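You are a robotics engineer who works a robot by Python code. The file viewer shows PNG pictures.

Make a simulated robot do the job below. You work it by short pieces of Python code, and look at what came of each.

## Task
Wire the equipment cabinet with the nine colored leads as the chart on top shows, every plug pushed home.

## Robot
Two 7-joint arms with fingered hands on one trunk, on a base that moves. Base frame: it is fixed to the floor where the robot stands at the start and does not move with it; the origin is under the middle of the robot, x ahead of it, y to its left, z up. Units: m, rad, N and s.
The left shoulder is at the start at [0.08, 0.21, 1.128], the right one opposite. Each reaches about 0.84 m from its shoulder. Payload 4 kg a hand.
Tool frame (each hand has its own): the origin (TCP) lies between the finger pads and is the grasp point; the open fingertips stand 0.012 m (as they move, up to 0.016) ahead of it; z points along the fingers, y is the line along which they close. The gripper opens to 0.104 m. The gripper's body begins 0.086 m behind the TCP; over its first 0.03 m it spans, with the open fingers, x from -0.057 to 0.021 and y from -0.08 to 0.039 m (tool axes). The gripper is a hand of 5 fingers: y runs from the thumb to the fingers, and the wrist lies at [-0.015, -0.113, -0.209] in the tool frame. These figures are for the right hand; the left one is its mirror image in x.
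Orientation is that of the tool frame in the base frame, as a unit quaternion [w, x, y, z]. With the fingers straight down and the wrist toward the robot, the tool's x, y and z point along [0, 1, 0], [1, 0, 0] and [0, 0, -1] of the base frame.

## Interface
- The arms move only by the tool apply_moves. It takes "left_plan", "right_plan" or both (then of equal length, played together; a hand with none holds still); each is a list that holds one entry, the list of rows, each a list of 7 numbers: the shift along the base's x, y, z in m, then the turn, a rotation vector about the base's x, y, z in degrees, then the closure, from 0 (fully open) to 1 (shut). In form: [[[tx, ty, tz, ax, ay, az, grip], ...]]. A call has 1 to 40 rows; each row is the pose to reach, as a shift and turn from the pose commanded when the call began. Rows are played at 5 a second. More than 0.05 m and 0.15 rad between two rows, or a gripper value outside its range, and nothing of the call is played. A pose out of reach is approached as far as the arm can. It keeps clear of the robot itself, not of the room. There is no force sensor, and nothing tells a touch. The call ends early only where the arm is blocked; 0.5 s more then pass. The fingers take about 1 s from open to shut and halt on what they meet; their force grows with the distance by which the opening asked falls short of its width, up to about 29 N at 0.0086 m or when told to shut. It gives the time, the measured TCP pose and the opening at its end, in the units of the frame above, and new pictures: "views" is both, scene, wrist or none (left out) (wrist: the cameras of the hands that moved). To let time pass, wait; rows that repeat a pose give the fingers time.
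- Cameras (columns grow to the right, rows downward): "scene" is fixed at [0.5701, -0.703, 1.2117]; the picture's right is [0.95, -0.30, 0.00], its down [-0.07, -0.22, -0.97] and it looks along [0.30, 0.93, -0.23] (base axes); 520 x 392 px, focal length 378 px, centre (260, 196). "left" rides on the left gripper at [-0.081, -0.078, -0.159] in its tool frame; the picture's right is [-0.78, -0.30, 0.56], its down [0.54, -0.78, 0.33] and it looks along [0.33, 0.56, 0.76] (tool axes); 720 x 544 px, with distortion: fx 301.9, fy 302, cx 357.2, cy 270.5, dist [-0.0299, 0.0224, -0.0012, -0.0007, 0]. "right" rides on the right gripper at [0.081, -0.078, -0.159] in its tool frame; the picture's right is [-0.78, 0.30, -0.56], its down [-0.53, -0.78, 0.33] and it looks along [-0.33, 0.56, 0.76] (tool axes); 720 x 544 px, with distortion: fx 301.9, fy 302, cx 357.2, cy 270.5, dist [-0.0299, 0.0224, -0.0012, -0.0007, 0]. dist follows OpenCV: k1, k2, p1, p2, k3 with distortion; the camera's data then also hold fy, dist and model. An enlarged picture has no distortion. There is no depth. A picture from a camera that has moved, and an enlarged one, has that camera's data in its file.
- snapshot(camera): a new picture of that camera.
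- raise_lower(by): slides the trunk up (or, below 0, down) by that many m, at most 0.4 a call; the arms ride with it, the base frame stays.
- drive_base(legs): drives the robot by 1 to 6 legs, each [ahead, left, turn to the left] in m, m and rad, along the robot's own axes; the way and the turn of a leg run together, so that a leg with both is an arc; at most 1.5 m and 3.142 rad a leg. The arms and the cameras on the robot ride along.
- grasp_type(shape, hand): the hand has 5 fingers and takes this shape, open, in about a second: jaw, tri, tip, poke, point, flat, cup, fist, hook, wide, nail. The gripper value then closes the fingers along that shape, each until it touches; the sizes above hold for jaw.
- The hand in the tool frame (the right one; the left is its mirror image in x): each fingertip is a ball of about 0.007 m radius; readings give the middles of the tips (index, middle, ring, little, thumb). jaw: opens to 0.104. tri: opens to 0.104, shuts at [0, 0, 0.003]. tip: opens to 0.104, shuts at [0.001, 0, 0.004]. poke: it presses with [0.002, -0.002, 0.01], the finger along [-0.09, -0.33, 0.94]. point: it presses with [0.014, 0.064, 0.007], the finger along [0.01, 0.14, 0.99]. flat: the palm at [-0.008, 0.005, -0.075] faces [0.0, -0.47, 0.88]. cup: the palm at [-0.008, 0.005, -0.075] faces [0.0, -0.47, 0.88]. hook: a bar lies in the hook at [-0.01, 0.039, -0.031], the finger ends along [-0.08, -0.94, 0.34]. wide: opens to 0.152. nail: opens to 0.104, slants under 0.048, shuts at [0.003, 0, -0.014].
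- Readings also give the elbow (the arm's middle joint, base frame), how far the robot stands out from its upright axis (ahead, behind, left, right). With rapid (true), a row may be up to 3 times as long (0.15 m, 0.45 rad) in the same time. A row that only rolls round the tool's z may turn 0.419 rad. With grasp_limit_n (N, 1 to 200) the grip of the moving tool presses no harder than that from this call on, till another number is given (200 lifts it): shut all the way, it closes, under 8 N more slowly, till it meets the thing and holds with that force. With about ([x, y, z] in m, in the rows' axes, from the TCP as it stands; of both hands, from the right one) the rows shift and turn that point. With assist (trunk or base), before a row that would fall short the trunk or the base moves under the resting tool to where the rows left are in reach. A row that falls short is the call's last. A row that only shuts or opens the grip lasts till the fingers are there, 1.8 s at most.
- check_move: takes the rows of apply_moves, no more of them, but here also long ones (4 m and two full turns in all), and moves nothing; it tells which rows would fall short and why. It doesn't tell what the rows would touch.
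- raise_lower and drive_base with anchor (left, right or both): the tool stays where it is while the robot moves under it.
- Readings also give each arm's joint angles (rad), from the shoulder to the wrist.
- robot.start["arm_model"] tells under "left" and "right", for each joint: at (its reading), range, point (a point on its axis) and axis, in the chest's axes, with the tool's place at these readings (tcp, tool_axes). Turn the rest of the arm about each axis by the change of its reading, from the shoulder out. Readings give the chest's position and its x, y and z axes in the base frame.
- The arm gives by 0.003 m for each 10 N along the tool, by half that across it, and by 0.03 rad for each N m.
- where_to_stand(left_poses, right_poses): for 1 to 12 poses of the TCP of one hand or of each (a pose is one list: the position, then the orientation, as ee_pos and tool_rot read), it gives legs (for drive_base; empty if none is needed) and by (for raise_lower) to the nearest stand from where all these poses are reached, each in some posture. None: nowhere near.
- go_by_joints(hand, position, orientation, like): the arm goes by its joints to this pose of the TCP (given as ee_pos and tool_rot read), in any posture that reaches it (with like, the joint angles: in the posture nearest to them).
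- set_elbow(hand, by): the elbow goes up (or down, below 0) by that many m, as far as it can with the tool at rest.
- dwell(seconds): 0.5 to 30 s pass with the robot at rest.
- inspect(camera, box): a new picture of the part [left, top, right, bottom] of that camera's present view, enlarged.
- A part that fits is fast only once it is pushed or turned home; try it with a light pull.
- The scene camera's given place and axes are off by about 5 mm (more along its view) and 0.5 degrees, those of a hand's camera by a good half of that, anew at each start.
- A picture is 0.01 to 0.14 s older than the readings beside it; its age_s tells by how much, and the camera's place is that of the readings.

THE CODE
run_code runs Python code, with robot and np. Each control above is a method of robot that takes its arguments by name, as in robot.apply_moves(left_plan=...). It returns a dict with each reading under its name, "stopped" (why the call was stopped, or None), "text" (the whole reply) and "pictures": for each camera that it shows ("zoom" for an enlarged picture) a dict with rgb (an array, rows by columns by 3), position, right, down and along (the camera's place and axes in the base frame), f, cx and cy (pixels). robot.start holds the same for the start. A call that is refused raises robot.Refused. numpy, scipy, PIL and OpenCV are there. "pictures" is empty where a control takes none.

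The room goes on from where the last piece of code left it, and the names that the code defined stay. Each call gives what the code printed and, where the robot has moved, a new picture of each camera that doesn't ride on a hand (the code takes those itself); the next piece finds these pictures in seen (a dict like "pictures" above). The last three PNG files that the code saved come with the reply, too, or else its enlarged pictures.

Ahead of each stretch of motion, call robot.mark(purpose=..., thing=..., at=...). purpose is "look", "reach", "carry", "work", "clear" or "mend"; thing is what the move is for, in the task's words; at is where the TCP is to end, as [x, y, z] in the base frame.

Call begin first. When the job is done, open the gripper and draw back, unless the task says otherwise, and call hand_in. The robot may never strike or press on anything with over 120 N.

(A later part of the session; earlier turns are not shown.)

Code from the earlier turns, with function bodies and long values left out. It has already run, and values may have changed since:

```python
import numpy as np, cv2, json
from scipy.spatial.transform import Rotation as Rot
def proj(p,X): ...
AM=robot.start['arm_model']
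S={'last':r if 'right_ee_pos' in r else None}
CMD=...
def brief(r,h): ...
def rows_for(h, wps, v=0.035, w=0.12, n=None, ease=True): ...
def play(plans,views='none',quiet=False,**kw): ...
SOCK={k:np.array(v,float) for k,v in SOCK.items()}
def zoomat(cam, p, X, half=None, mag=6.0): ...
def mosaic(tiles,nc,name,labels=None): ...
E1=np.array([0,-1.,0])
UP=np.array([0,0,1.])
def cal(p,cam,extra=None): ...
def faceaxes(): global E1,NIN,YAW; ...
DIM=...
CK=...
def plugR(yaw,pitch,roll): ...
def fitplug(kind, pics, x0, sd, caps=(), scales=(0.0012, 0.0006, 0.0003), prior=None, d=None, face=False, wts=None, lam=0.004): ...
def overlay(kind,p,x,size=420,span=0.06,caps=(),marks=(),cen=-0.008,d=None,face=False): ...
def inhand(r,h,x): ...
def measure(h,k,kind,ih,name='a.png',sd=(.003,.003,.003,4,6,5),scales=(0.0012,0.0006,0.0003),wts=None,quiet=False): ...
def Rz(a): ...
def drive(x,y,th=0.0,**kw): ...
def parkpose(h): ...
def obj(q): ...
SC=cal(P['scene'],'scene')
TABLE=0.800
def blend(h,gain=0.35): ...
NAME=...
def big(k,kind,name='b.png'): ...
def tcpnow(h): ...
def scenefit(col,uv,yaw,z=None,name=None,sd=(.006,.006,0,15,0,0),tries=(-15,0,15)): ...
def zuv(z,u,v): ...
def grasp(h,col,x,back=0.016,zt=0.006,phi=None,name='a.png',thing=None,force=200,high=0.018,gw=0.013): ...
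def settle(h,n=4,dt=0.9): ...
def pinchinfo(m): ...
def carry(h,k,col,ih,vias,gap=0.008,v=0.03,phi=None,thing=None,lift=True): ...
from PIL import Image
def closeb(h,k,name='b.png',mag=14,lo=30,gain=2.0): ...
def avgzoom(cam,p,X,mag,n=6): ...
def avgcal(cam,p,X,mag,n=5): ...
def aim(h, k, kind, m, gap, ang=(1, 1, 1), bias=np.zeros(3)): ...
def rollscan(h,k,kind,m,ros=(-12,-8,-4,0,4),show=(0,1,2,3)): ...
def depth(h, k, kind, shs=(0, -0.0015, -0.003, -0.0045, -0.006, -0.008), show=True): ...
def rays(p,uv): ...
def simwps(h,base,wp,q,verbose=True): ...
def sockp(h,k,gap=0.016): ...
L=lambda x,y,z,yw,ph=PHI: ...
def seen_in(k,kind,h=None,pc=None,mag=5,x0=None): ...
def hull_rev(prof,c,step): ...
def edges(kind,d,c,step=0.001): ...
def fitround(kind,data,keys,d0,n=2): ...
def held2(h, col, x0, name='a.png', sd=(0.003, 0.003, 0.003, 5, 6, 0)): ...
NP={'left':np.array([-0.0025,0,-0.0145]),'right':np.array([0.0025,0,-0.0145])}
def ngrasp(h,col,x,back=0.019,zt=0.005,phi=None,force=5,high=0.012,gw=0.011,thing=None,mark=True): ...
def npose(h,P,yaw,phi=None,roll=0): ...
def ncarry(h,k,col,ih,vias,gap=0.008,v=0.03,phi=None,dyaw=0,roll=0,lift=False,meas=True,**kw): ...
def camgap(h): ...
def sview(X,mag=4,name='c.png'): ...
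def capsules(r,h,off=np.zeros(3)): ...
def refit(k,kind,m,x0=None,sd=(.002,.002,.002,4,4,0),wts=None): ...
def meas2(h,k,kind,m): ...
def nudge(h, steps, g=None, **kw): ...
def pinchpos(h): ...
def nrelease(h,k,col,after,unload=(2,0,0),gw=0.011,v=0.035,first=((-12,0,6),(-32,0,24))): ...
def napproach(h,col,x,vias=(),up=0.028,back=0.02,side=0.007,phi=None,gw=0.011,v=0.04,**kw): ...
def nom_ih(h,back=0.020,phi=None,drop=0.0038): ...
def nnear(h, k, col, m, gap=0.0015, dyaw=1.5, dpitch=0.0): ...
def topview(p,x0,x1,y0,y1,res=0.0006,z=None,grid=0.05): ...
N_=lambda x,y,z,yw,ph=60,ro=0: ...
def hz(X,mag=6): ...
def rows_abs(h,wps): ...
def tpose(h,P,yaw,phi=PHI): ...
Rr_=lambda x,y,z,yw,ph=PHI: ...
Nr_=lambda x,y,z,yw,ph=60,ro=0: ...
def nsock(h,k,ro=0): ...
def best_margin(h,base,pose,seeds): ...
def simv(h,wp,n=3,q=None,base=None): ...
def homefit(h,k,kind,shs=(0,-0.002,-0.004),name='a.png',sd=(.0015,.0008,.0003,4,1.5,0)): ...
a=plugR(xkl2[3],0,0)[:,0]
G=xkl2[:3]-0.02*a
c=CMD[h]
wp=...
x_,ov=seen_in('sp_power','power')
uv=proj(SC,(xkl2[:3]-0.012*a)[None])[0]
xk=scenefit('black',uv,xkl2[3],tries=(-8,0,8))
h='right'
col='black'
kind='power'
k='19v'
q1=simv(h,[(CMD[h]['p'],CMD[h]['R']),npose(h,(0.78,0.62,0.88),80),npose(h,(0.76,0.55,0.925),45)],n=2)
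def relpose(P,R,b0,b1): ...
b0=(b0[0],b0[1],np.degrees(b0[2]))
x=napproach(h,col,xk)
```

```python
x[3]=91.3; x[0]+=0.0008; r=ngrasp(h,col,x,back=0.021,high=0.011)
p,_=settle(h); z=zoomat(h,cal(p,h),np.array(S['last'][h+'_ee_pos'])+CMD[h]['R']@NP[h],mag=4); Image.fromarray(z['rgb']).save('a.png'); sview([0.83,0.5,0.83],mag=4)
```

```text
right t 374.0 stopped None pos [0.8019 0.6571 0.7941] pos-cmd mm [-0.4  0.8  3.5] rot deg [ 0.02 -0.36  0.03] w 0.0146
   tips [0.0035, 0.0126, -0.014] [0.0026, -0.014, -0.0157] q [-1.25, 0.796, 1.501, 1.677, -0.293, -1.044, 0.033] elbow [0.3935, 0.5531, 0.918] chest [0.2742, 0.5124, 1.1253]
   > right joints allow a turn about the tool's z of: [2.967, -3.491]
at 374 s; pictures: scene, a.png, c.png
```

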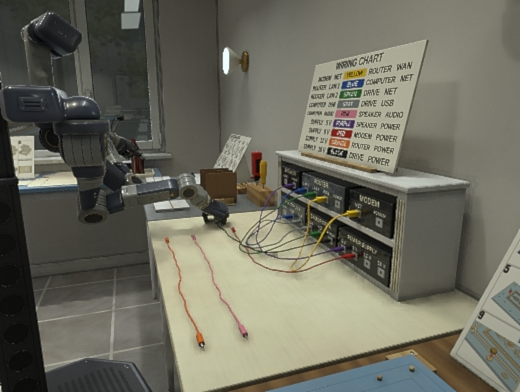

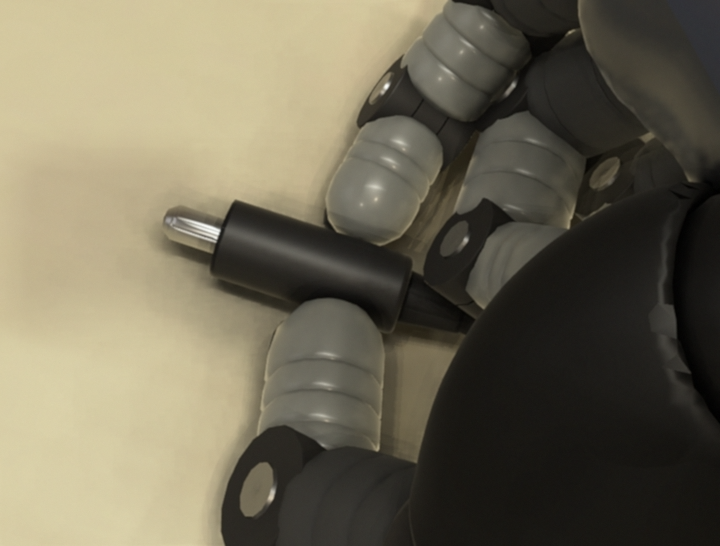

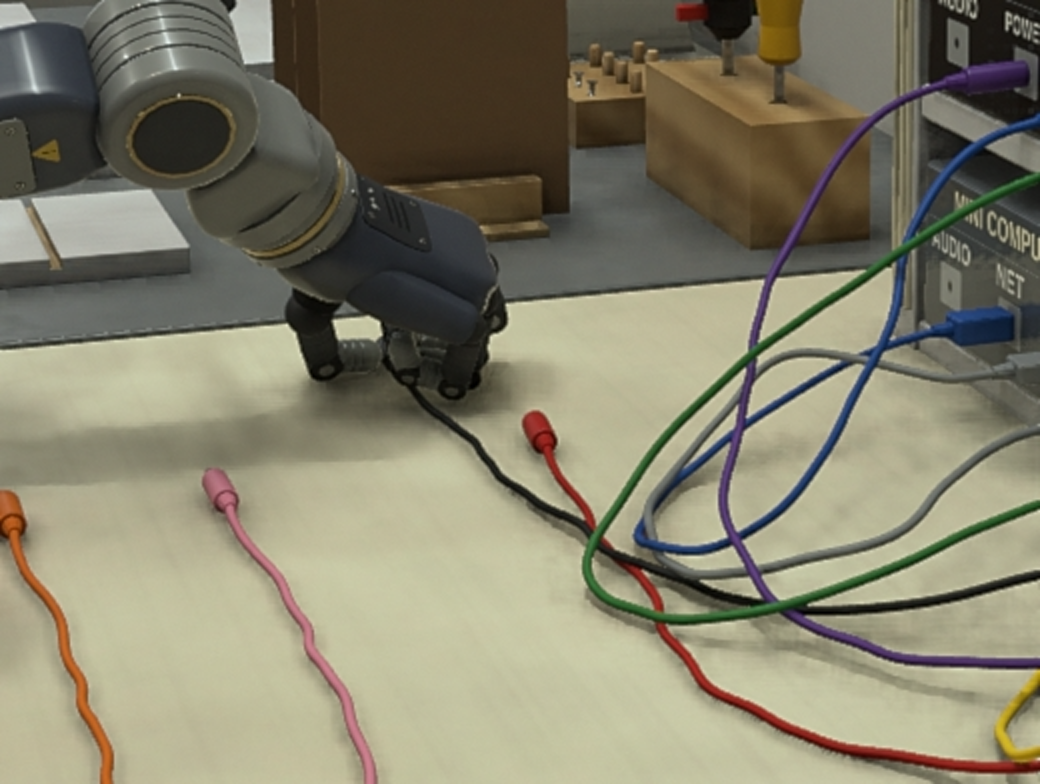

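```python
IH=nom_ih(h,0.020); c=CMD[h]
wps=[npose(h,(0.785,0.63,0.86),82)+(1,),npose(h,(0.745,0.55,0.885),48)+(1,)]
c0=c['p']; c['p']=c0+UP*0.009; rows=[[0,0,0.004,0,0,0,1.],[0,0,0.009,0,0,0,1.]]+[r_[:2]+[r_[2]+0.009]+r_[3:] for r_ in rows_for(h,wps,v=0.03)]; c['p']=c0
rr=robot.check_move(right_plan=[rows]); print(rr['text'][:200])
robot.mark(purpose='carry',thing='black lead plug to '+NAME[k],at=[float(v) for v in SOCK[k]-NIN*0.035])
r=play({h:rows},grasp_limit_n=20)
p,_=settle(h); z=zoomat(h,cal(p,h),np.array(S['last'][h+'_ee_pos'])+CMD[h]['R']@NP[h],mag=4); Image.fromarray(z['rgb']).save('a.png')
if abs(r['right_width']-0.007)<0.004 if 'right_width' in r else False:
    pass
print([k_ for k_ in r if k_.startswith('right')])
```

```text
every row is in reach
right fingertips at the last pose, as now bent (base frame): [[0.752, 0.543, 0.884], [0.724, 0.534, 0.907], [0.709, 0.522, 0.905], [0.7, 0.513, 0.906], [0.734, 0.559, 0.884]]
right t 376.8 stopped None pos [0.7474 0.5534 0.8707] pos-cmd mm [-1.  -0.4 -0.5] rot deg [-0.1  -0.28  0.23] w 0.0055
   tips [0.0032, 0.0089, -0.014] [0.0029, -0.0117, -0.0147] q [-1.663, 1.065, 1.648, 2.065, -1.18, -0.937, 0.89] elbow [0.2895, 0.5723, 0.982] chest [0.2738, 0.5118, 1.1286]
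   > right joints allow a turn about the tool's z of: [3.142, -2.269]
['right_ee_pos', 'right_tool_rot', 'right_grip_width', 'right_shape', 'right_fingertips', 'right_joint angles', 'right_elbow', "right joints allow a turn about the tool's z of"]
at 377 s; pictures: scene, a.png
```

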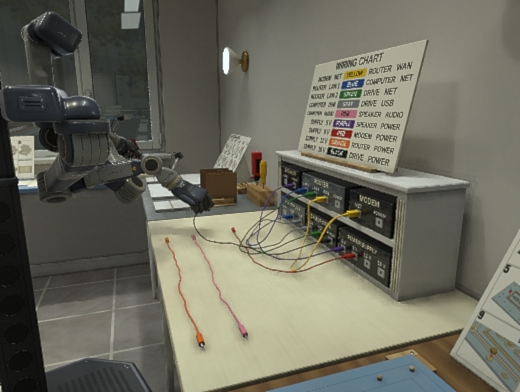

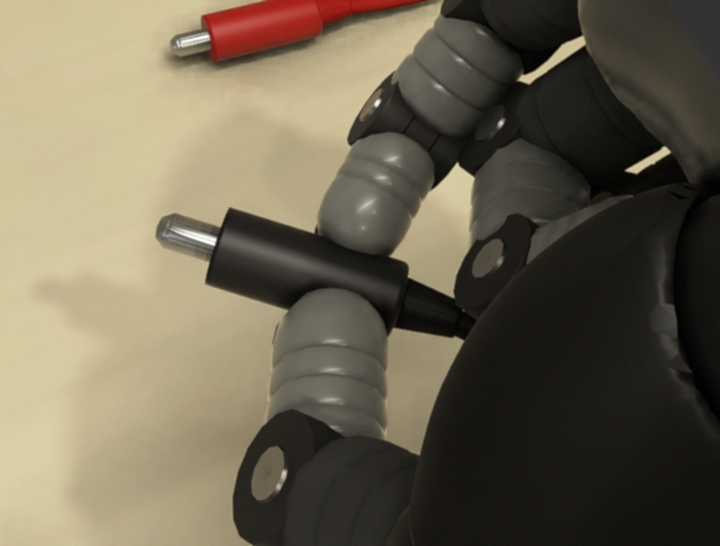

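```python
r=drive(0.35,0.08,0.338); blend(h); p,_=settle(h)
z=zoomat(h,cal(p,h),np.array(S['last'][h+'_ee_pos'])+CMD[h]['R']@NP[h],mag=4); mosaic([z['rgb'][:544],p['rgb']],2,'a.png'); sview([0.90,0.15,0.85],mag=2.6); brief(S['last'],h)
```

```text
base [0.3535, 0.0676, 0.343] None
right t 379.7 stopped None pos [0.8262 0.116  0.8703] pos-cmd mm [-1.7 -0.4  0.3] rot deg [-0.06  0.21 -0.09] w 0.0055
   tips [0.0032, 0.0089, -0.014] [0.0029, -0.0117, -0.0147] q [-1.662, 1.065, 1.646, 2.065, -1.178, -0.937, 0.888] elbow [0.3672, 0.1244, 0.9821] chest [0.3538, 0.0708, 1.1279]
at 380 s; pictures: scene, a.png, c.png
```

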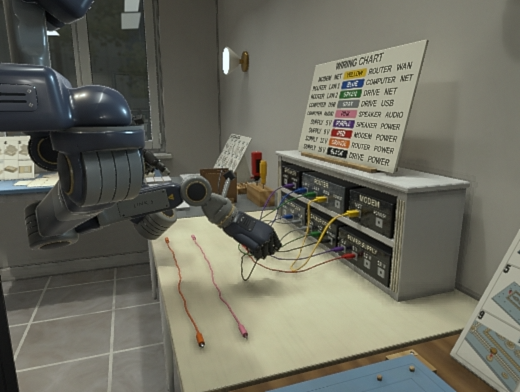

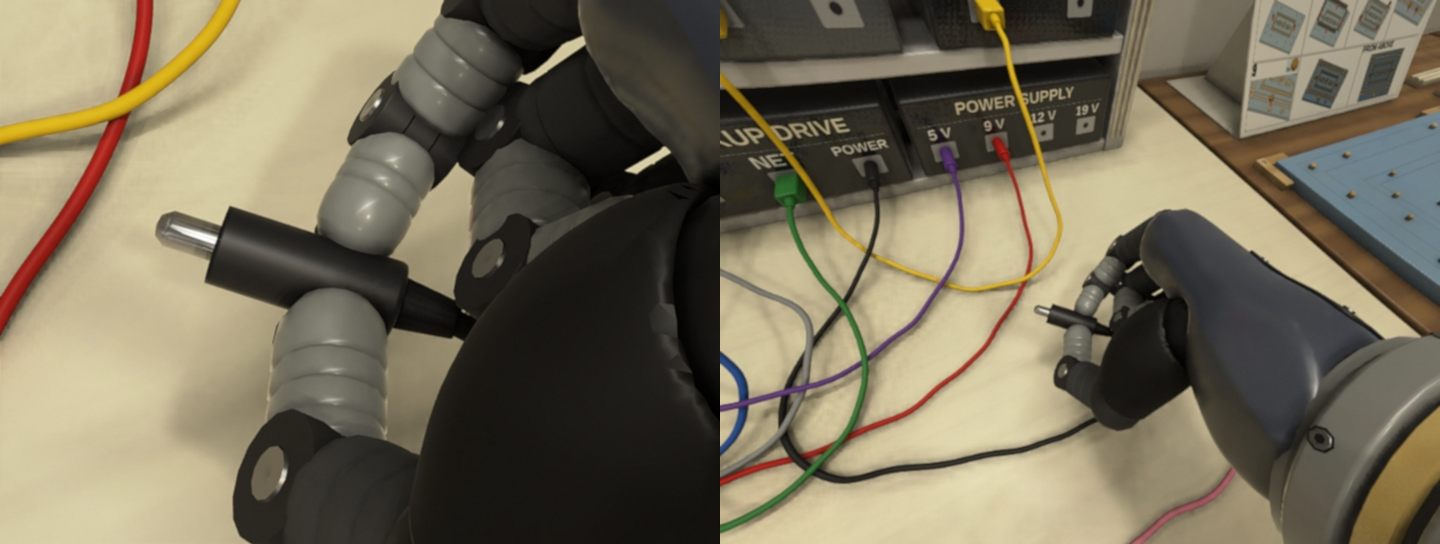

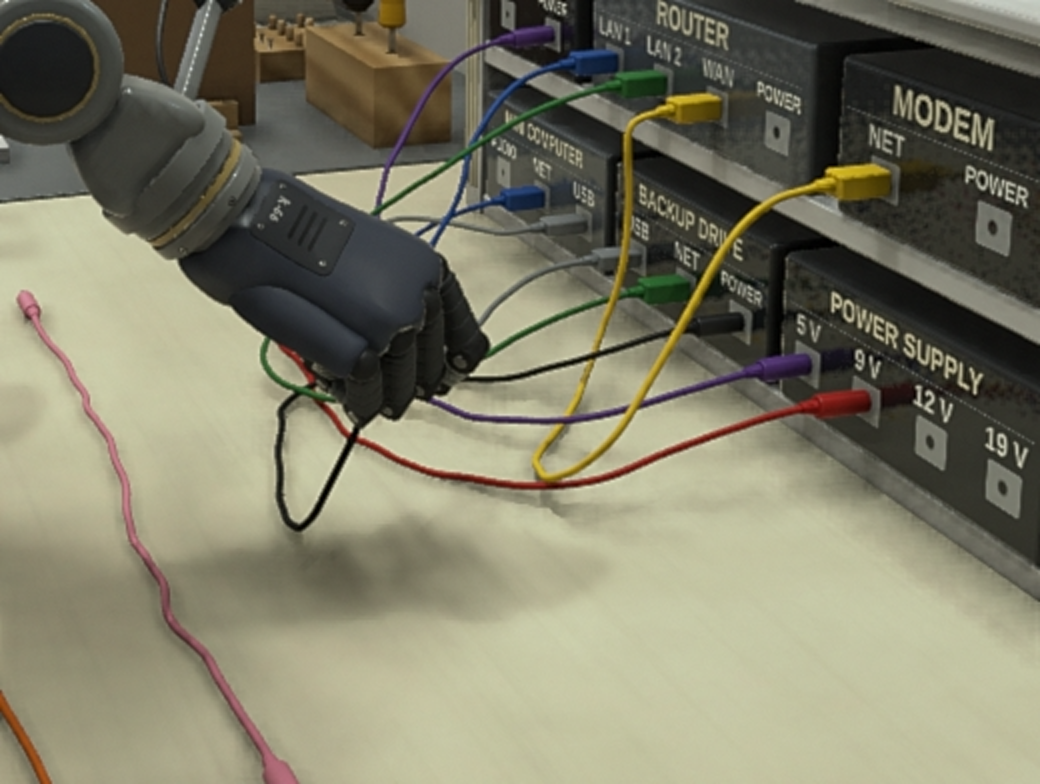

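```python
m=ncarry(h,k,col,IH,[((0.875,0.005,0.885),16),((0.975,-0.025,0.858),3)],gap=0.009,phi=59)
```

```text
right t 382.6 stopped None pos [ 1.0374 -0.0105  0.8336] pos-cmd mm [-2.1 -1.   0.5] rot deg [ 0.05 -0.1  -0.08] w 0.0061
   tips [0.0032, 0.0089, -0.014] [0.0041, -0.0119, -0.0162] q [-0.719, 1.129, 1.389, 1.206, -1.763, -1.054, 1.799] elbow [0.6132, 0.1421, 0.9958] chest [0.3552, 0.0706, 1.1279]
   > right joints allow a turn about the tool's z of: [1.745, -5.236]
reg 0.79 shift [-0.6 -2.   0.7] fit 1.64 tip-socket mm: in -9.6 right 3.3 up -0.4 | shoulder in -18.8 | yaw -1.0 pitch 7.1 roll -0.0 | vs expected [ 2.4 -1.  -0.8]
  pinch in plug axes [-21.    2.2   8.1]
  camera centre 48.1 mm from the face, y 0.065 z 1.007
at 383 s; pictures: scene, a.png
```

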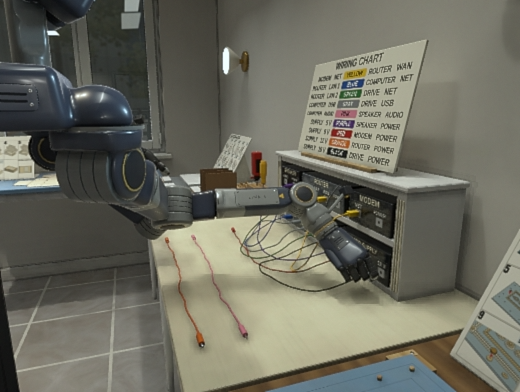

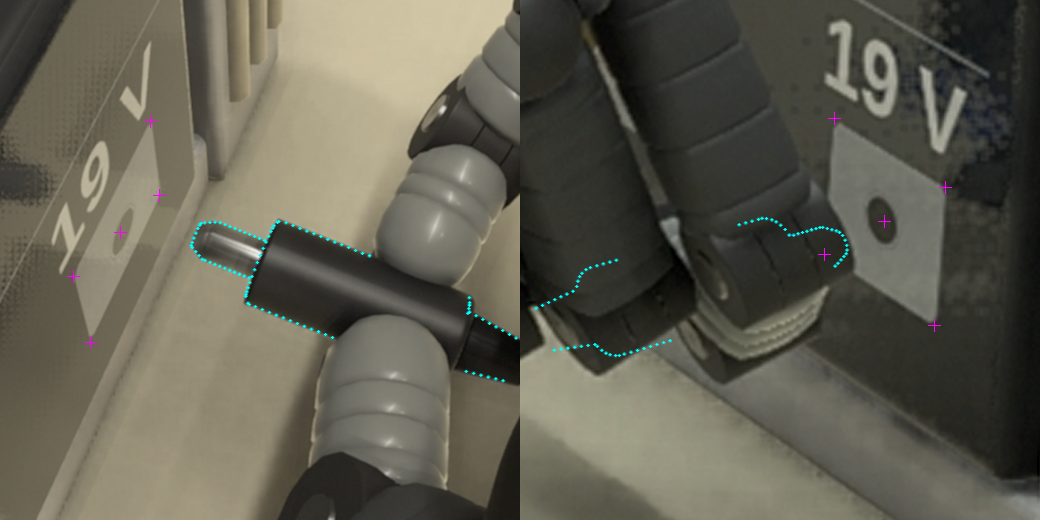

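```python
def meas1(h,k,kind,m,py=0.0,pz=3.6,sd=(.002,.002,.002,4,2,0),name='a.png',refit_only=False,pitch=None):
    # hand picture only; depth along the ray from the plug's place in the pinch
    if not refit_only: m=measure(h,k,kind,m['ih'],sd=sd,wts=[1,0],name=None,scales=(0.0016,0.001,0.0006,0.0003))
    x=m['x'].copy(); zh=m['zh']; caps=m['caps']; mid=(caps[0][0]+caps[1][0])/2
    if pitch is not None: x[4]=pitch
    for it in range(2):
        R=plugR(x[3],x[4],0); v=R.T@(mid-x[:3]); P=x[:3]+R[:,0]*v[0]; u=zh['position']-P; u/=np.linalg.norm(u); uu=R.T@u
        w=np.array([1/0.6**2,1/1.0**2]); t=(w*uu[1:]*(v[1:]-np.array([py,pz])*1e-3)).sum()/(w*uu[1:]**2).sum()
        x[:3]+=t*u; x,sc=fitplug(kind,[zh],x,(.0008,.0008,.00005,3,0.3,0),caps,face=True,scales=(0.0005,0.0003))
    R=plugR(*x[3:]); tip=x[:3]+R[:,0]*DIM[kind]['l']; d=tip-SOCK[k]; xx=x.copy(); xx[:3]-=S['off']
    m=dict(m,x=x,d=d,ih=inhand(S['last'],h,xx),sc=sc); S['m']=m
    print('=> fit %.2f tip-socket mm: in %.1f right %.1f up %.1f | shoulder in %.1f | yaw %.1f pitch %.1f'%(sc,d@NIN*1e3,d@E1*1e3,d[2]*1e3,(x[:3]-SOCK[k])@NIN*1e3,x[3]-YAW,x[4])); pinchinfo(m); camgap(h)
    if name: big(k,kind,name)
    return m
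m=meas1(h,k,kind,m,refit_only=True)
```

```text
=> fit 1.21 tip-socket mm: in -10.4 right 1.1 up 4.1 | shoulder in -19.7 | yaw -1.1 pitch 7.1
  pinch in plug axes [-20.6   0.    3.5]
  camera centre 48.1 mm from the face, y 0.065 z 1.007
at 383 s; pictures: a.png
```

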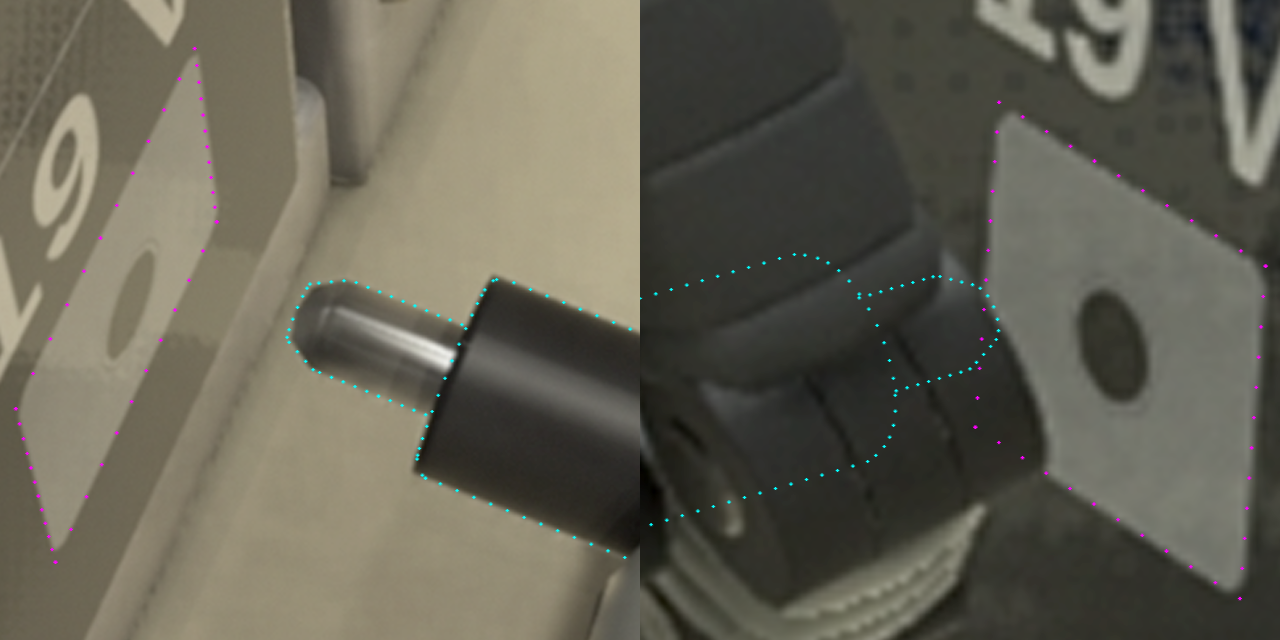

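```python
x=m['x'].copy(); R0=plugR(*x[3:]); P=x[:3]-0.0206*R0[:,0]; x[4]+=2.0; x[3]+=0.9; x[:3]=P+0.0206*plugR(*x[3:])[:,0]
xx=x.copy(); xx[:3]-=S['off']; m=dict(m,x=x,ih=inhand(S['last'],h,xx))
def nnear1(h,k,col,m,gap=0.002,dyaw=2,dpitch=0.0,**kw):
    kind=CK[col]; x=m['x']; R=plugR(*x[3:]); tip=x[:3]+R[:,0]*DIM[kind]['l']; s=1 if h=='left' else -1
    dR=Rot.from_rotvec(np.radians(UP*np.clip(YAW+s*dyaw-x[3],-8,8)*0.8+E1*dpitch)).as_matrix()
    T=np.array(S['last'][h+'_ee_pos'])+S['off']; dT=SOCK[k]-NIN*gap+dR@(T-tip)-T; rv=np.degrees(Rot.from_matrix(dR).as_rotvec())
    fw=NIN*((SOCK[k]-NIN*gap-tip)@NIN); lat=dT-fw
    robot.mark(purpose='work',thing='%s lead plug into %s'%(col,NAME[k]),at=[float(a) for a in CMD[h]['p']+dT+NIN*(gap+DIM[kind]['l'])])
    rows=[[float(v) for v in list(lat*a+fw*b)+list(rv*a)+[1.0]] for a,b in((0.5,0.33),(1,0.67),(1,1))]; print('near dT mm',(dT*1e3).round(1),'turn',rv.round(1))
    play({h:rows}); settle(h); return meas1(h,k,kind,m,**kw)
m=nnear1(h,k,col,m,gap=0.0022,dpitch=-2,dyaw=1.5)
```

```text
near dT mm [ 7.8  1.5 -4.2] turn [-0.1  2.  -1.1]
right t 383.5 stopped None pos [ 1.0458 -0.0092  0.829 ] pos-cmd mm [-0.7 -0.8 -0.1] rot deg [ 0.04 -0.07 -0.11] w 0.0061
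   tips [0.0032, 0.0089, -0.014] [0.0041, -0.0119, -0.0162] q [-0.66, 1.148, 1.37, 1.115, -1.789, -1.1, 1.826] elbow [0.6301, 0.1392, 1.0012] chest [0.3554, 0.0706, 1.1279]
   > right joints allow a turn about the tool's z of: [1.571, -4.887]
reg 0.59 shift [-0.6 -0.9  0.3] fit 1.21 tip-socket mm: in -1.5 right 1.2 up -2.1 | shoulder in -10.8 | yaw -1.4 pitch 5.3 roll -0.1 | vs expected [ 0.2 -0.7 -1.9]
=> fit 1.20 tip-socket mm: in -1.7 right 0.6 up -0.8 | shoulder in -11.0 | yaw -1.4 pitch 5.3
  pinch in plug axes [-20.5   0.1   3.5]
  camera centre 32.2 mm from the face, y 0.067 z 1.004
at 384 s; pictures: scene, a.png
```

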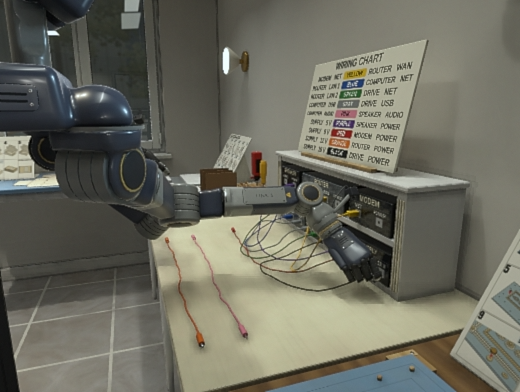

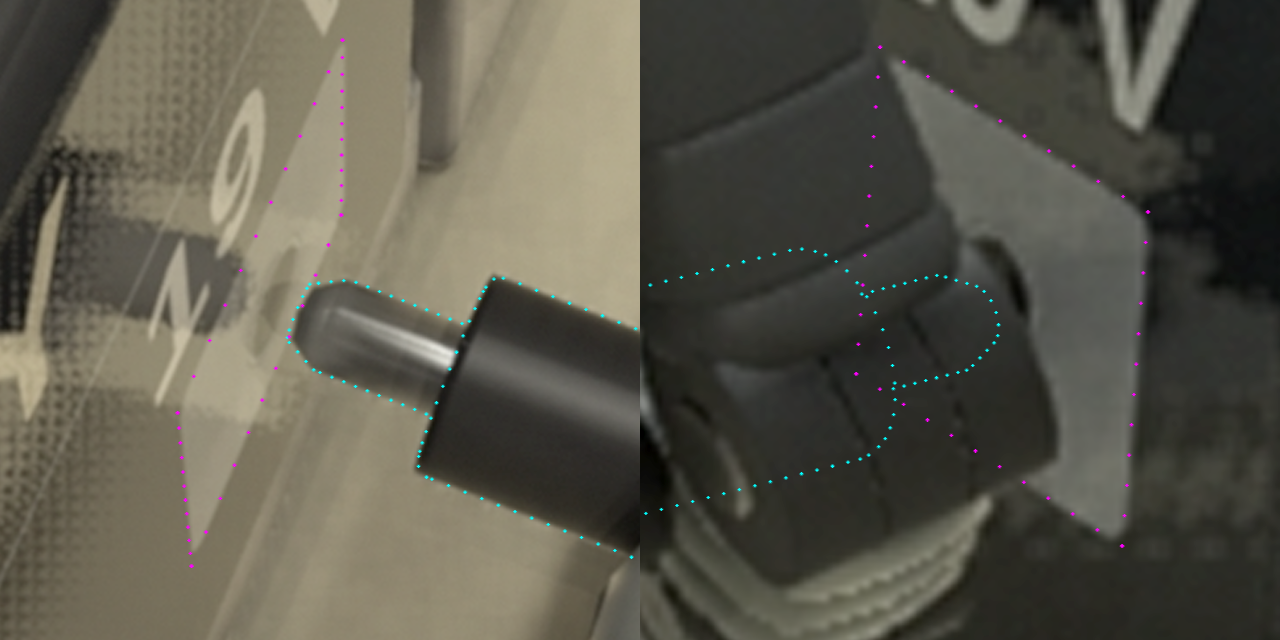

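```python
r=nudge(h,[(1.0,0.6,-0.3),(2.6,0.6,-0.3),(4.2,0.4,-0.1),(6.0,0.0,0.3)])
m=meas1(h,k,kind,m); closeb(h,k,mag=8,lo=20,gain=1.6)
```

```text
right t 384.8 stopped None pos [ 1.0508 -0.0094  0.829 ] pos-cmd mm [-1.7 -1.3 -0.4] rot deg [ 0.04 -0.07 -0.11] w 0.006
   tips [0.0026, 0.0092, -0.0143] [0.0038, -0.0118, -0.0157] q [-0.637, 1.152, 1.358, 1.086, -1.792, -1.103, 1.836] elbow [0.6359, 0.1362, 1.0019] chest [0.3552, 0.0706, 1.1278]
   > right joints allow a turn about the tool's z of: [1.571, -0.873]
reg 0.52 shift [-0.3 -1.3  0.6] fit 1.25 tip-socket mm: in 2.7 right 1.2 up -1.7 | shoulder in -6.5 | yaw -2.1 pitch 6.7 roll -0.0 | vs expected [-0.9 -0.9 -1.2]
=> fit 1.24 tip-socket mm: in 2.6 right 0.6 up -0.4 | shoulder in -6.6 | yaw -2.0 pitch 6.9
  pinch in plug axes [-19.7  -0.    3.7]
  camera centre 26.6 mm from the face, y 0.067 z 1.004
at 385 s; pictures: scene, a.png, b.png
```

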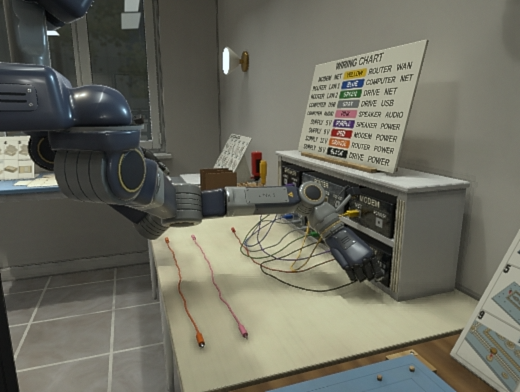

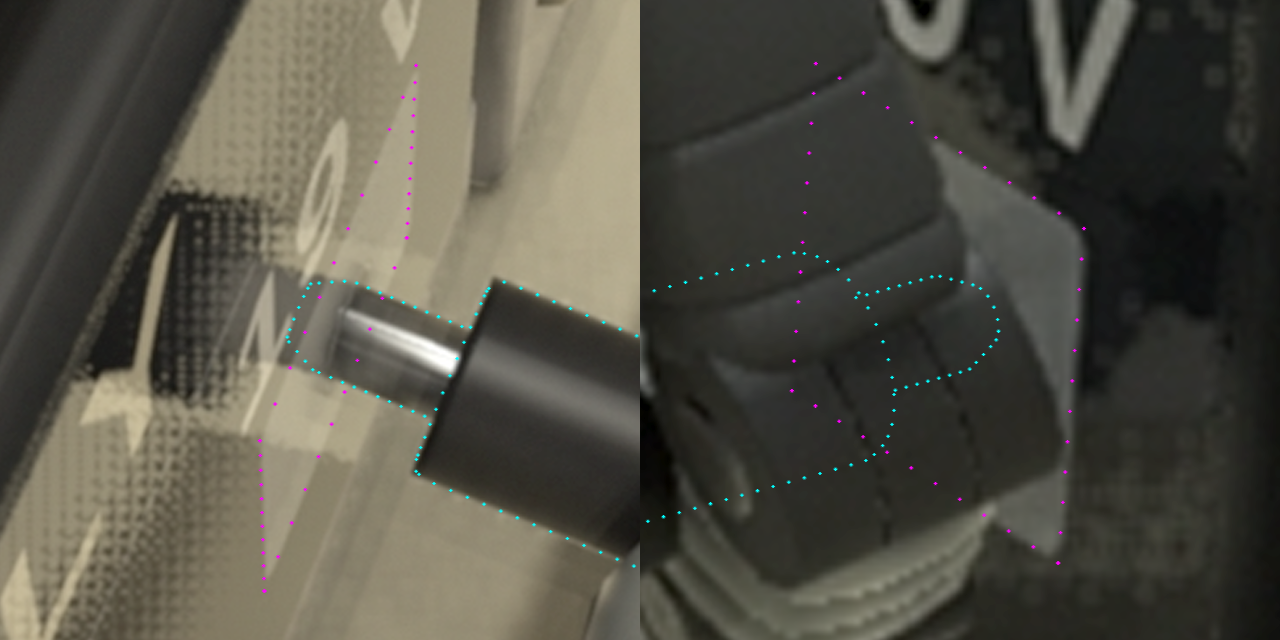

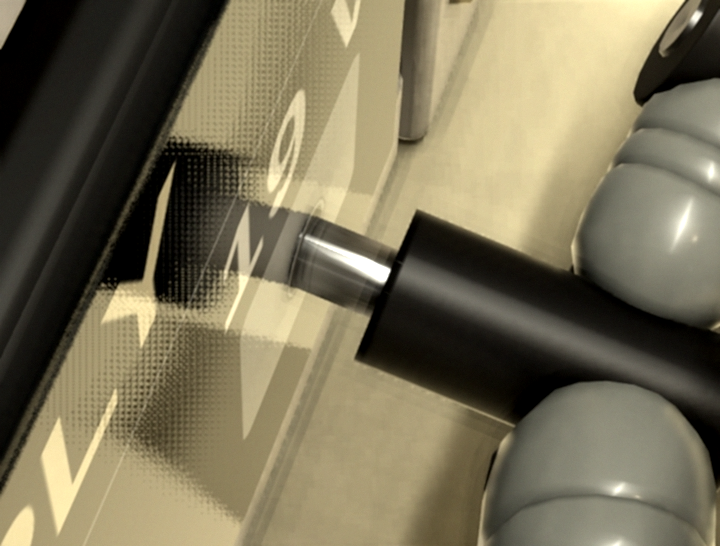

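```python
r=nudge(h,[(1.2,-0.4,1.3,0.7),(3.5,-1.0,2.4,1.5),(6,-1.6,3.1,2.2),(8.5,-2.2,3.5,2.8),(11,-2.7,3.7,3.3),(13.5,-3.1,3.8,3.6)])
m=meas1(h,k,kind,m); closeb(h,k,mag=8,lo=20,gain=1.6)
```

```text
right t 386.3 stopped None pos [ 1.0621 -0.0086  0.8335] pos-cmd mm [-4.6 -4.2 -0. ] rot deg [ 0.1   0.33 -0.3 ] w 0.006
   tips [0.0032, 0.0102, -0.0122] [0.0012, -0.0117, -0.0156] q [-0.625, 1.138, 1.333, 1.065, -1.787, -1.077, 1.895] elbow [0.6361, 0.1316, 0.9982] chest [0.3537, 0.0689, 1.1282]
   > right joints allow a turn about the tool's z of: [1.396, -0.873]
reg 0.45 shift [-0.3 -0.5  0.2] fit 0.90 tip-socket mm: in 19.9 right -0.7 up 3.4 | shoulder in 10.8 | yaw 3.6 pitch 12.0 roll 0.2 | vs expected [ 7.7  0.4 -1.7]
=> fit 0.89 tip-socket mm: in 25.7 right -2.1 up 7.4 | shoulder in 16.6 | yaw 3.4 pitch 12.1
  pinch in plug axes [-33.8   0.7   3.5]
  camera centre 25.9 mm from the face, y 0.067 z 1.007
at 386 s; pictures: scene, a.png, b.png
```

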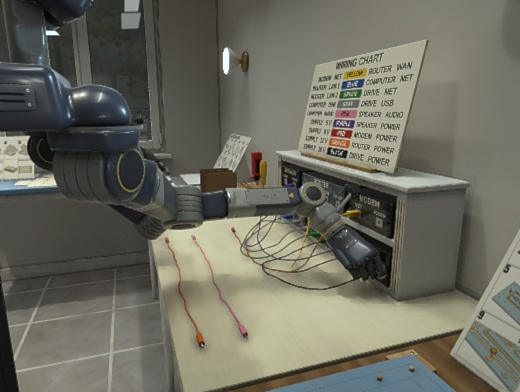

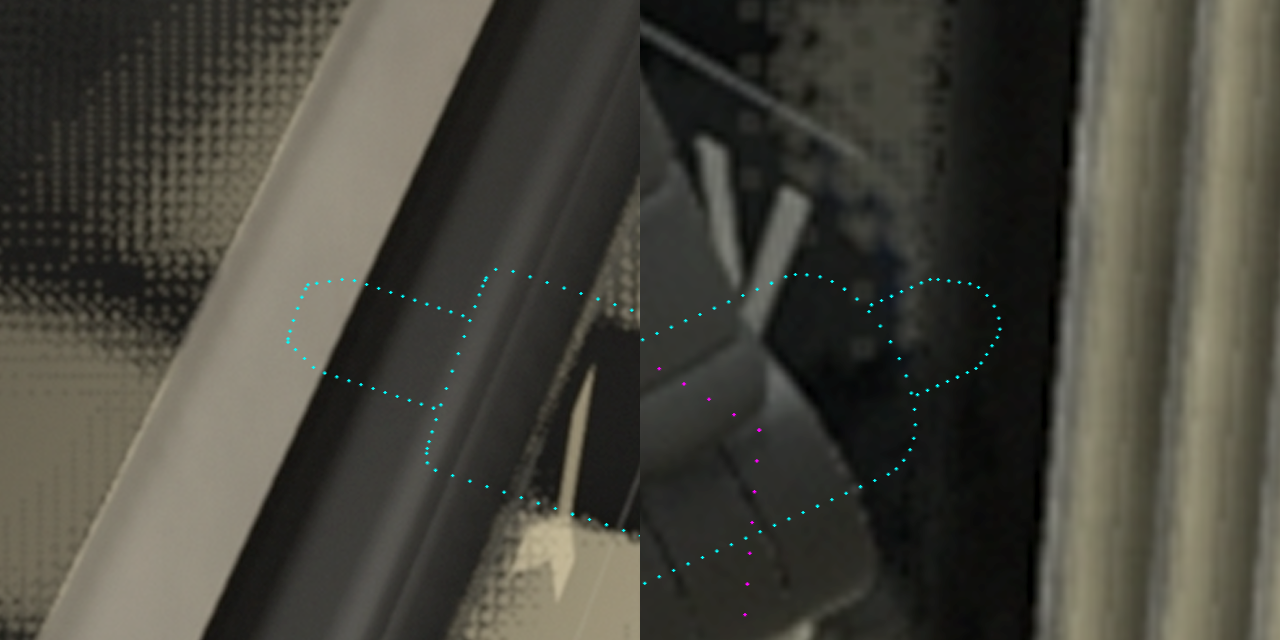

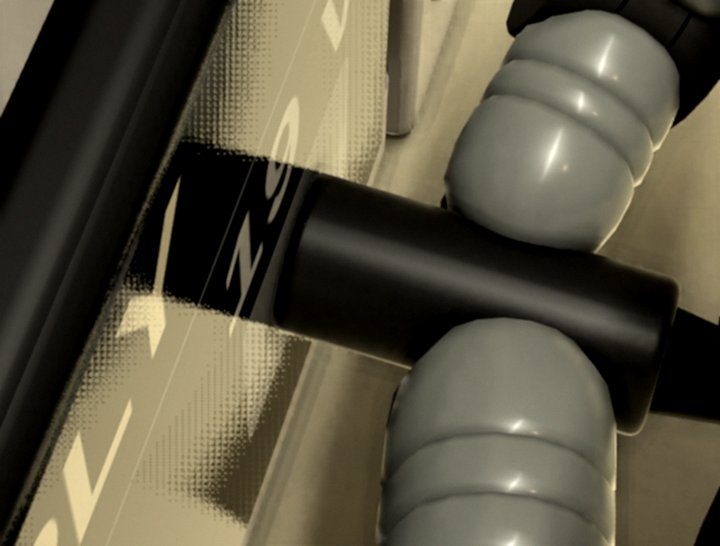

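```python
r=nudge(h,[(-3,1.5,-0.4),(-6,3.2,-0.8),(-8.5,4.6,-1.2)])
closeb(h,k,mag=8,lo=10,gain=2.0)
```

```text
right t 387.4 stopped None pos [ 1.0596 -0.0093  0.8329] pos-cmd mm [1.2 0.1 0.6] rot deg [ 0.2  -0.17  0.2 ] w 0.0058
   tips [0.0039, 0.0096, -0.0125] [0.0028, -0.0112, -0.0163] q [-0.646, 1.127, 1.34, 1.103, -1.768, -1.059, 1.873] elbow [0.63, 0.1314, 0.9971] chest [0.3548, 0.0689, 1.1288]
   > right joints allow a turn about the tool's z of: [1.571, -0.873]
at 387 s; pictures: scene, b.png
```

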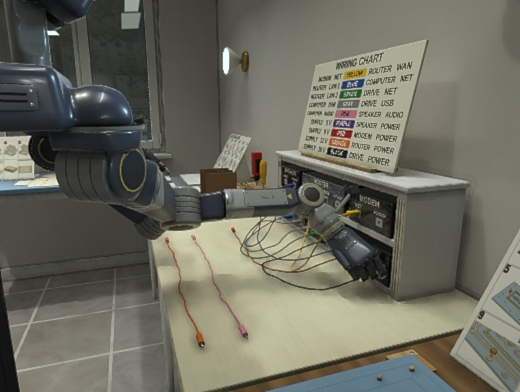

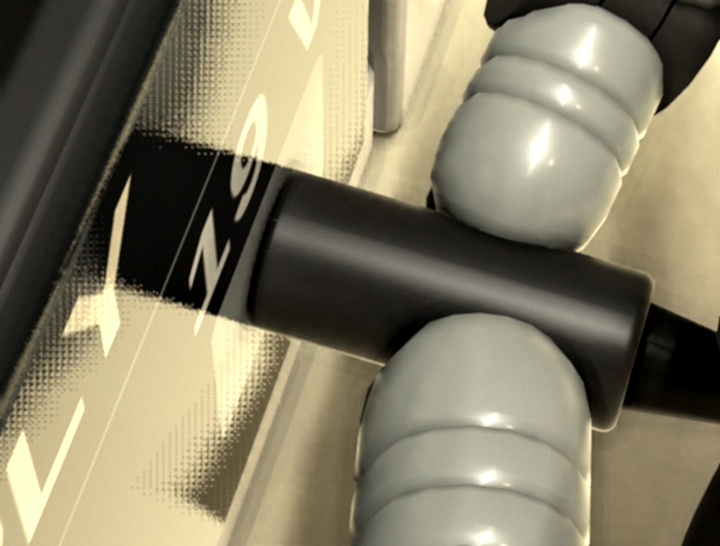

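```python
xor=scenefit('orange',(201,341),-88,tries=(-10,0,10)); o1=S['ov']
xpr=scenefit('pink',(243,331),-88,tries=(-10,0,10)); o2=S['ov']
mosaic([o1,o2],2,'a.png')
print(np.array(AM['left']['range']).round(2).tolist()); brief(S['last'],'left')
```

```text
orange [  0.6376  -0.113    0.8054 -90.5971   0.       0.    ] 0.80
pink [  0.7204  -0.1018   0.805  -87.3515   0.       0.    ] 0.90
[[-1.87, 1.87], [-1.15, 2.16], [-2.57, 2.57], [0.03, 2.57], [-2.86, 2.86], [-2.01, 2.01], [-3.0, 3.0]]
left t 387.4 stopped None pos [0.6305 0.6167 1.0107] pos-cmd mm [-0.1 -1.   0.9] rot deg [-0.05  0.15  0.1 ] w 0.0285
   tips [-0.0005, 0.0219, 0.004] [-0.0004, -0.0236, 0.0029] q [-0.14, 0.866, 1.086, 2.21, -0.145, -1.742, 0.295] elbow [0.5794, 0.3223, 0.9252] chest [0.3548, 0.0689, 1.1288]
   > right joints allow a turn about the tool's z of: [1.571, -0.873]
at 387 s; pictures: a.png
```

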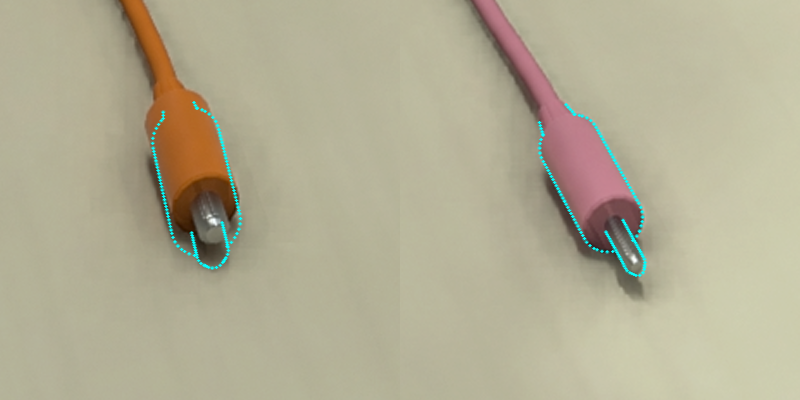

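```python
zs=cal(zoomat('scene',SC,np.array([0.637,-0.09,0.805]),mag=6),'scene'); out=[]
for y0 in(-0.098,-0.101,-0.104):
    out.append(fitplug('power',[zs],np.r_[0.6375,y0,TABLE+0.006,-89,0,0],(.002,.002,0,5,0,0),scales=(0.0006,0.0003))); print(out[-1])
xor=max(out,key=lambda a:a[1])[0]; mosaic([overlay('power',zs,xor,size=500,span=0.06)],1,'a.png')
a=plugR(xor[3],0,0)[:,0]; G=xor[:3]-0.02*a
ql=np.array(S['last']['left_joint angles']); seeds=[np.array([1.3,0.6,-1.6,1.95,0,-1.35,0.2]),np.array([-1.3,0.6,1.6,1.95,0,-1.35,-0.2]),ql]
for b in((0.2,0.0,-20),(0.2,0.08,-20),(0.17,0.05,-20),(0.23,0.1,-20),(0.25,0.15,-25),(0.2,0.0,-10),(0.15,0.0,-10),(0.2,0.1,-30),(0.25,0.2,-35)):
    print(b,'%.2f'%best_margin('left',b,npose('left',G,xor[3]),seeds),'%.2f'%best_margin('left',b,npose('left',G+[0.02,0.0,0.07],-75),seeds))
```

```text
(array([  0.6384,  -0.1067,   0.8055, -87.5395,   0.    ,   0.    ]), np.float64(0.9235651335873285))
(array([  0.6384,  -0.1067,   0.8055, -87.5052,   0.    ,   0.    ]), np.float64(0.9668685360562707))
(array([  0.6384,  -0.1068,   0.8055, -87.5083,   0.    ,   0.    ]), np.float64(0.9925495553980278))
(0.2, 0.0, -20) 0.52 0.46
(0.2, 0.08, -20) 0.71 0.60
(0.17, 0.05, -20) 0.70 0.64
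(0.23, 0.1, -20) 0.68 0.54
(0.25, 0.15, -25) 0.60 0.52
(0.2, 0.0, -10) 0.65 0.60
(0.15, 0.0, -10) 0.79 0.68
(0.2, 0.1, -30) 0.64 0.58
(0.25, 0.2, -35) 0.55 0.54
at 387 s; pictures: a.png
```

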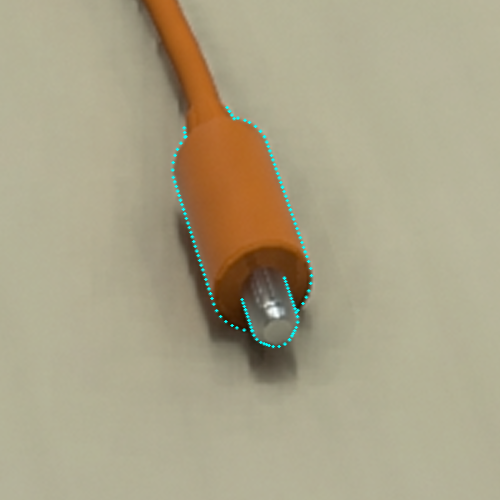

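```python
c=CMD['right']; pk=parkpose('right'); print(pk[0])
simv('right',[(c['p'],c['R']),(c['p']-NIN*0.032+UP*0.024,c['R']),npose('right',(0.94,-0.07,0.92),10,56),pk],n=2)
b0=S['last']['robot x, y, heading']; b0=(b0[0],b0[1],np.degrees(b0[2])); b1=(0.21,0.06,-20); b2=(0.355,0.03,-20)
pl=relpose(CMD['left']['p'],CMD['left']['R'],b0,b1)
print('-- left'); q1=simv('left',[pl,npose('left',(0.71,0.05,0.93),-65,54),npose('left',(0.645,-0.07,0.86),-84),npose('left',G,xor[3]),npose('left',(0.66,-0.08,0.86),-72),npose('left',(0.73,-0.02,0.885),-35)],n=2,base=b1)
print('-- after drive'); p2=relpose(*npose('left',(0.73,-0.02,0.885),-35),b1,b2)
simv('left',[p2,npose('left',(0.96,0.03,0.87),-3,59,-8),nsock('left','12v',-8)],n=2,q=q1,base=b2);
```

```text
[ 0.9187 -0.1766  1.01  ]
[ 1.042 -0.01   0.844] err 0.0000 margin 0.82 [-0.67  1.03  1.17  1.18 -1.6  -1.19  1.82] elbow [0.615 0.119 0.966] rel [ 0.26 -0.04]
[ 1.026 -0.011  0.856] err 0.0000 margin 0.77 [-0.72  1.    1.14  1.27 -1.56 -1.23  1.78] elbow [0.603 0.12  0.959] rel [ 0.25 -0.03]
[ 0.986 -0.04   0.881] err 0.0000 margin 0.82 [-0.85  0.96  1.23  1.59 -1.45 -1.19  1.51] elbow [0.569 0.127 0.951] rel [ 0.22 -0.02]
[ 0.946 -0.069  0.907] err 0.0000 margin 0.71 [-0.95  0.96  1.3   1.85 -1.33 -1.16  1.24] elbow [0.545 0.133 0.951] rel [ 0.2 -0. ]
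[ 0.932 -0.123  0.958] err 0.0000 margin 0.41 [-0.78  1.04  1.37  2.15 -0.78 -1.18  0.52] elbow [0.591 0.134 0.973] rel [ 0.25 -0.02]
[ 0.919 -0.177  1.01 ] err 0.0000 margin 0.36 [-0.34  1.37  1.44  2.21 -0.47 -1.56 -0.2 ] elbow [0.714 0.094 1.066] rel [ 0.35 -0.1 ]
-- left
[0.743 0.175 0.963] err 0.0000 margin 0.24 [-0.72  0.68  1.24  2.32 -0.24 -1.6   0.36] elbow [0.427 0.059 0.892] rel [0.2  0.07]
[0.713 0.044 0.917] err 0.0000 margin 0.34 [-1.19  0.52  1.2   2.22 -0.42 -1.47  0.64] elbow [0.34  0.086 0.864] rel [0.11 0.07]
[ 0.679 -0.015  0.881] err 0.0000 margin 0.41 [-1.15  0.24  0.87  2.16 -0.34 -1.46  0.92] elbow [0.344 0.171 0.834] rel [0.09 0.15]
[ 0.646 -0.075  0.846] err 0.0000 margin 0.52 [-1.03  0.17  0.55  2.04 -0.33 -1.41  1.01] elbow [0.351 0.194 0.83 ] rel [0.09 0.17]
[ 0.642 -0.083  0.819] err 0.0000 margin 0.58 [-0.93  0.1   0.4   1.99 -0.3  -1.31  1.07] elbow [0.351 0.216 0.828] rel [0.08 0.19]
[ 0.638 -0.092  0.792] err 0.0000 margin 0.64 [-0.85  0.05  0.31  1.93 -0.28 -1.22  1.11] elbow [0.348 0.23  0.828] rel [0.07 0.21]
[ 0.65  -0.088  0.819] err 0.0000 margin 0.62 [-0.83  0.14  0.26  1.95 -0.4  -1.35  1.21] elbow [0.359 0.207 0.829] rel [0.09 0.19]
[ 0.662 -0.085  0.846] err 0.0000 margin 0.52 [-0.88  0.24  0.28  1.94 -0.52 -1.49  1.27] elbow [0.368 0.177 0.833] rel [0.11 0.16]
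[ 0.698 -0.054  0.859] err 0.0000 margin 0.43 [-1.02  0.38  0.49  1.86 -0.77 -1.57  1.41] elbow [0.365 0.136 0.843] rel [0.12 0.12]
[ 0.734 -0.023  0.871] err 0.0000 margin 0.49 [-1.19  0.63  0.85  1.72 -1.12 -1.52  1.49] elbow [0.346 0.063 0.878] rel [0.13 0.05]
-- after drive
[ 0.922 -0.013  0.864] err 0.0000 margin 0.63 [-1.15  0.86  1.12  1.59 -1.35 -1.37  1.61] elbow [ 0.498 -0.024  0.927] rel [ 0.15 -0.  ]
[0.965 0.028 0.856] err 0.0000 margin 0.68 [-0.97  1.04  1.23  1.41 -1.52 -1.32  1.81] elbow [ 0.545 -0.052  0.97 ] rel [ 0.21 -0.01]
[1.01  0.036 0.845] err 0.0000 margin 0.72 [-0.8   1.07  1.2   1.21 -1.55 -1.29  1.91] elbow [ 0.589 -0.046  0.979] rel [0.25 0.01]
[1.056 0.044 0.834] err 0.0000 margin 0.72 [-0.61  1.1   1.11  0.97 -1.56 -1.29  2.03] elbow [ 0.635 -0.027  0.984] rel [0.28 0.04]
at 387 s; pictures: none, as the robot has not moved
```

```python
h='right'; Ppk=pk[0]+pk[1]@NP[h]
r=nrelease(h,k,col,[((0.945,-0.07,0.92),10,56),(tuple(Ppk),np.degrees(0.343)+20,40)],unload=(2.0,0,0))
x_,ov=seen_in('19v','power'); mosaic(ov,1,'a.png'); sview([0.95,0.15,0.87],mag=2.6)
```

```text
right t 391.2 stopped None pos [ 0.9186 -0.1777  1.0087] pos-cmd mm [-0.1 -1.1 -1.3] rot deg [ 0.29 -0.09 -0.06] w 0.0228
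   tips [0.0033, 0.0188, -0.013] [0.0031, -0.0201, -0.0149] q [-0.307, 1.321, 1.421, 2.206, -0.435, -1.592, -0.162] elbow [0.7164, 0.0897, 1.0521] chest [0.3545, 0.0684, 1.1284]
   > right joints allow a turn about the tool's z of: [2.443, -4.189]
19v fit 0.74 in -0.0 right 0.1 up 0.3 yaw 0.6 pitch 0.4 roll 0.0
at 391 s; pictures: scene, a.png, c.png
```

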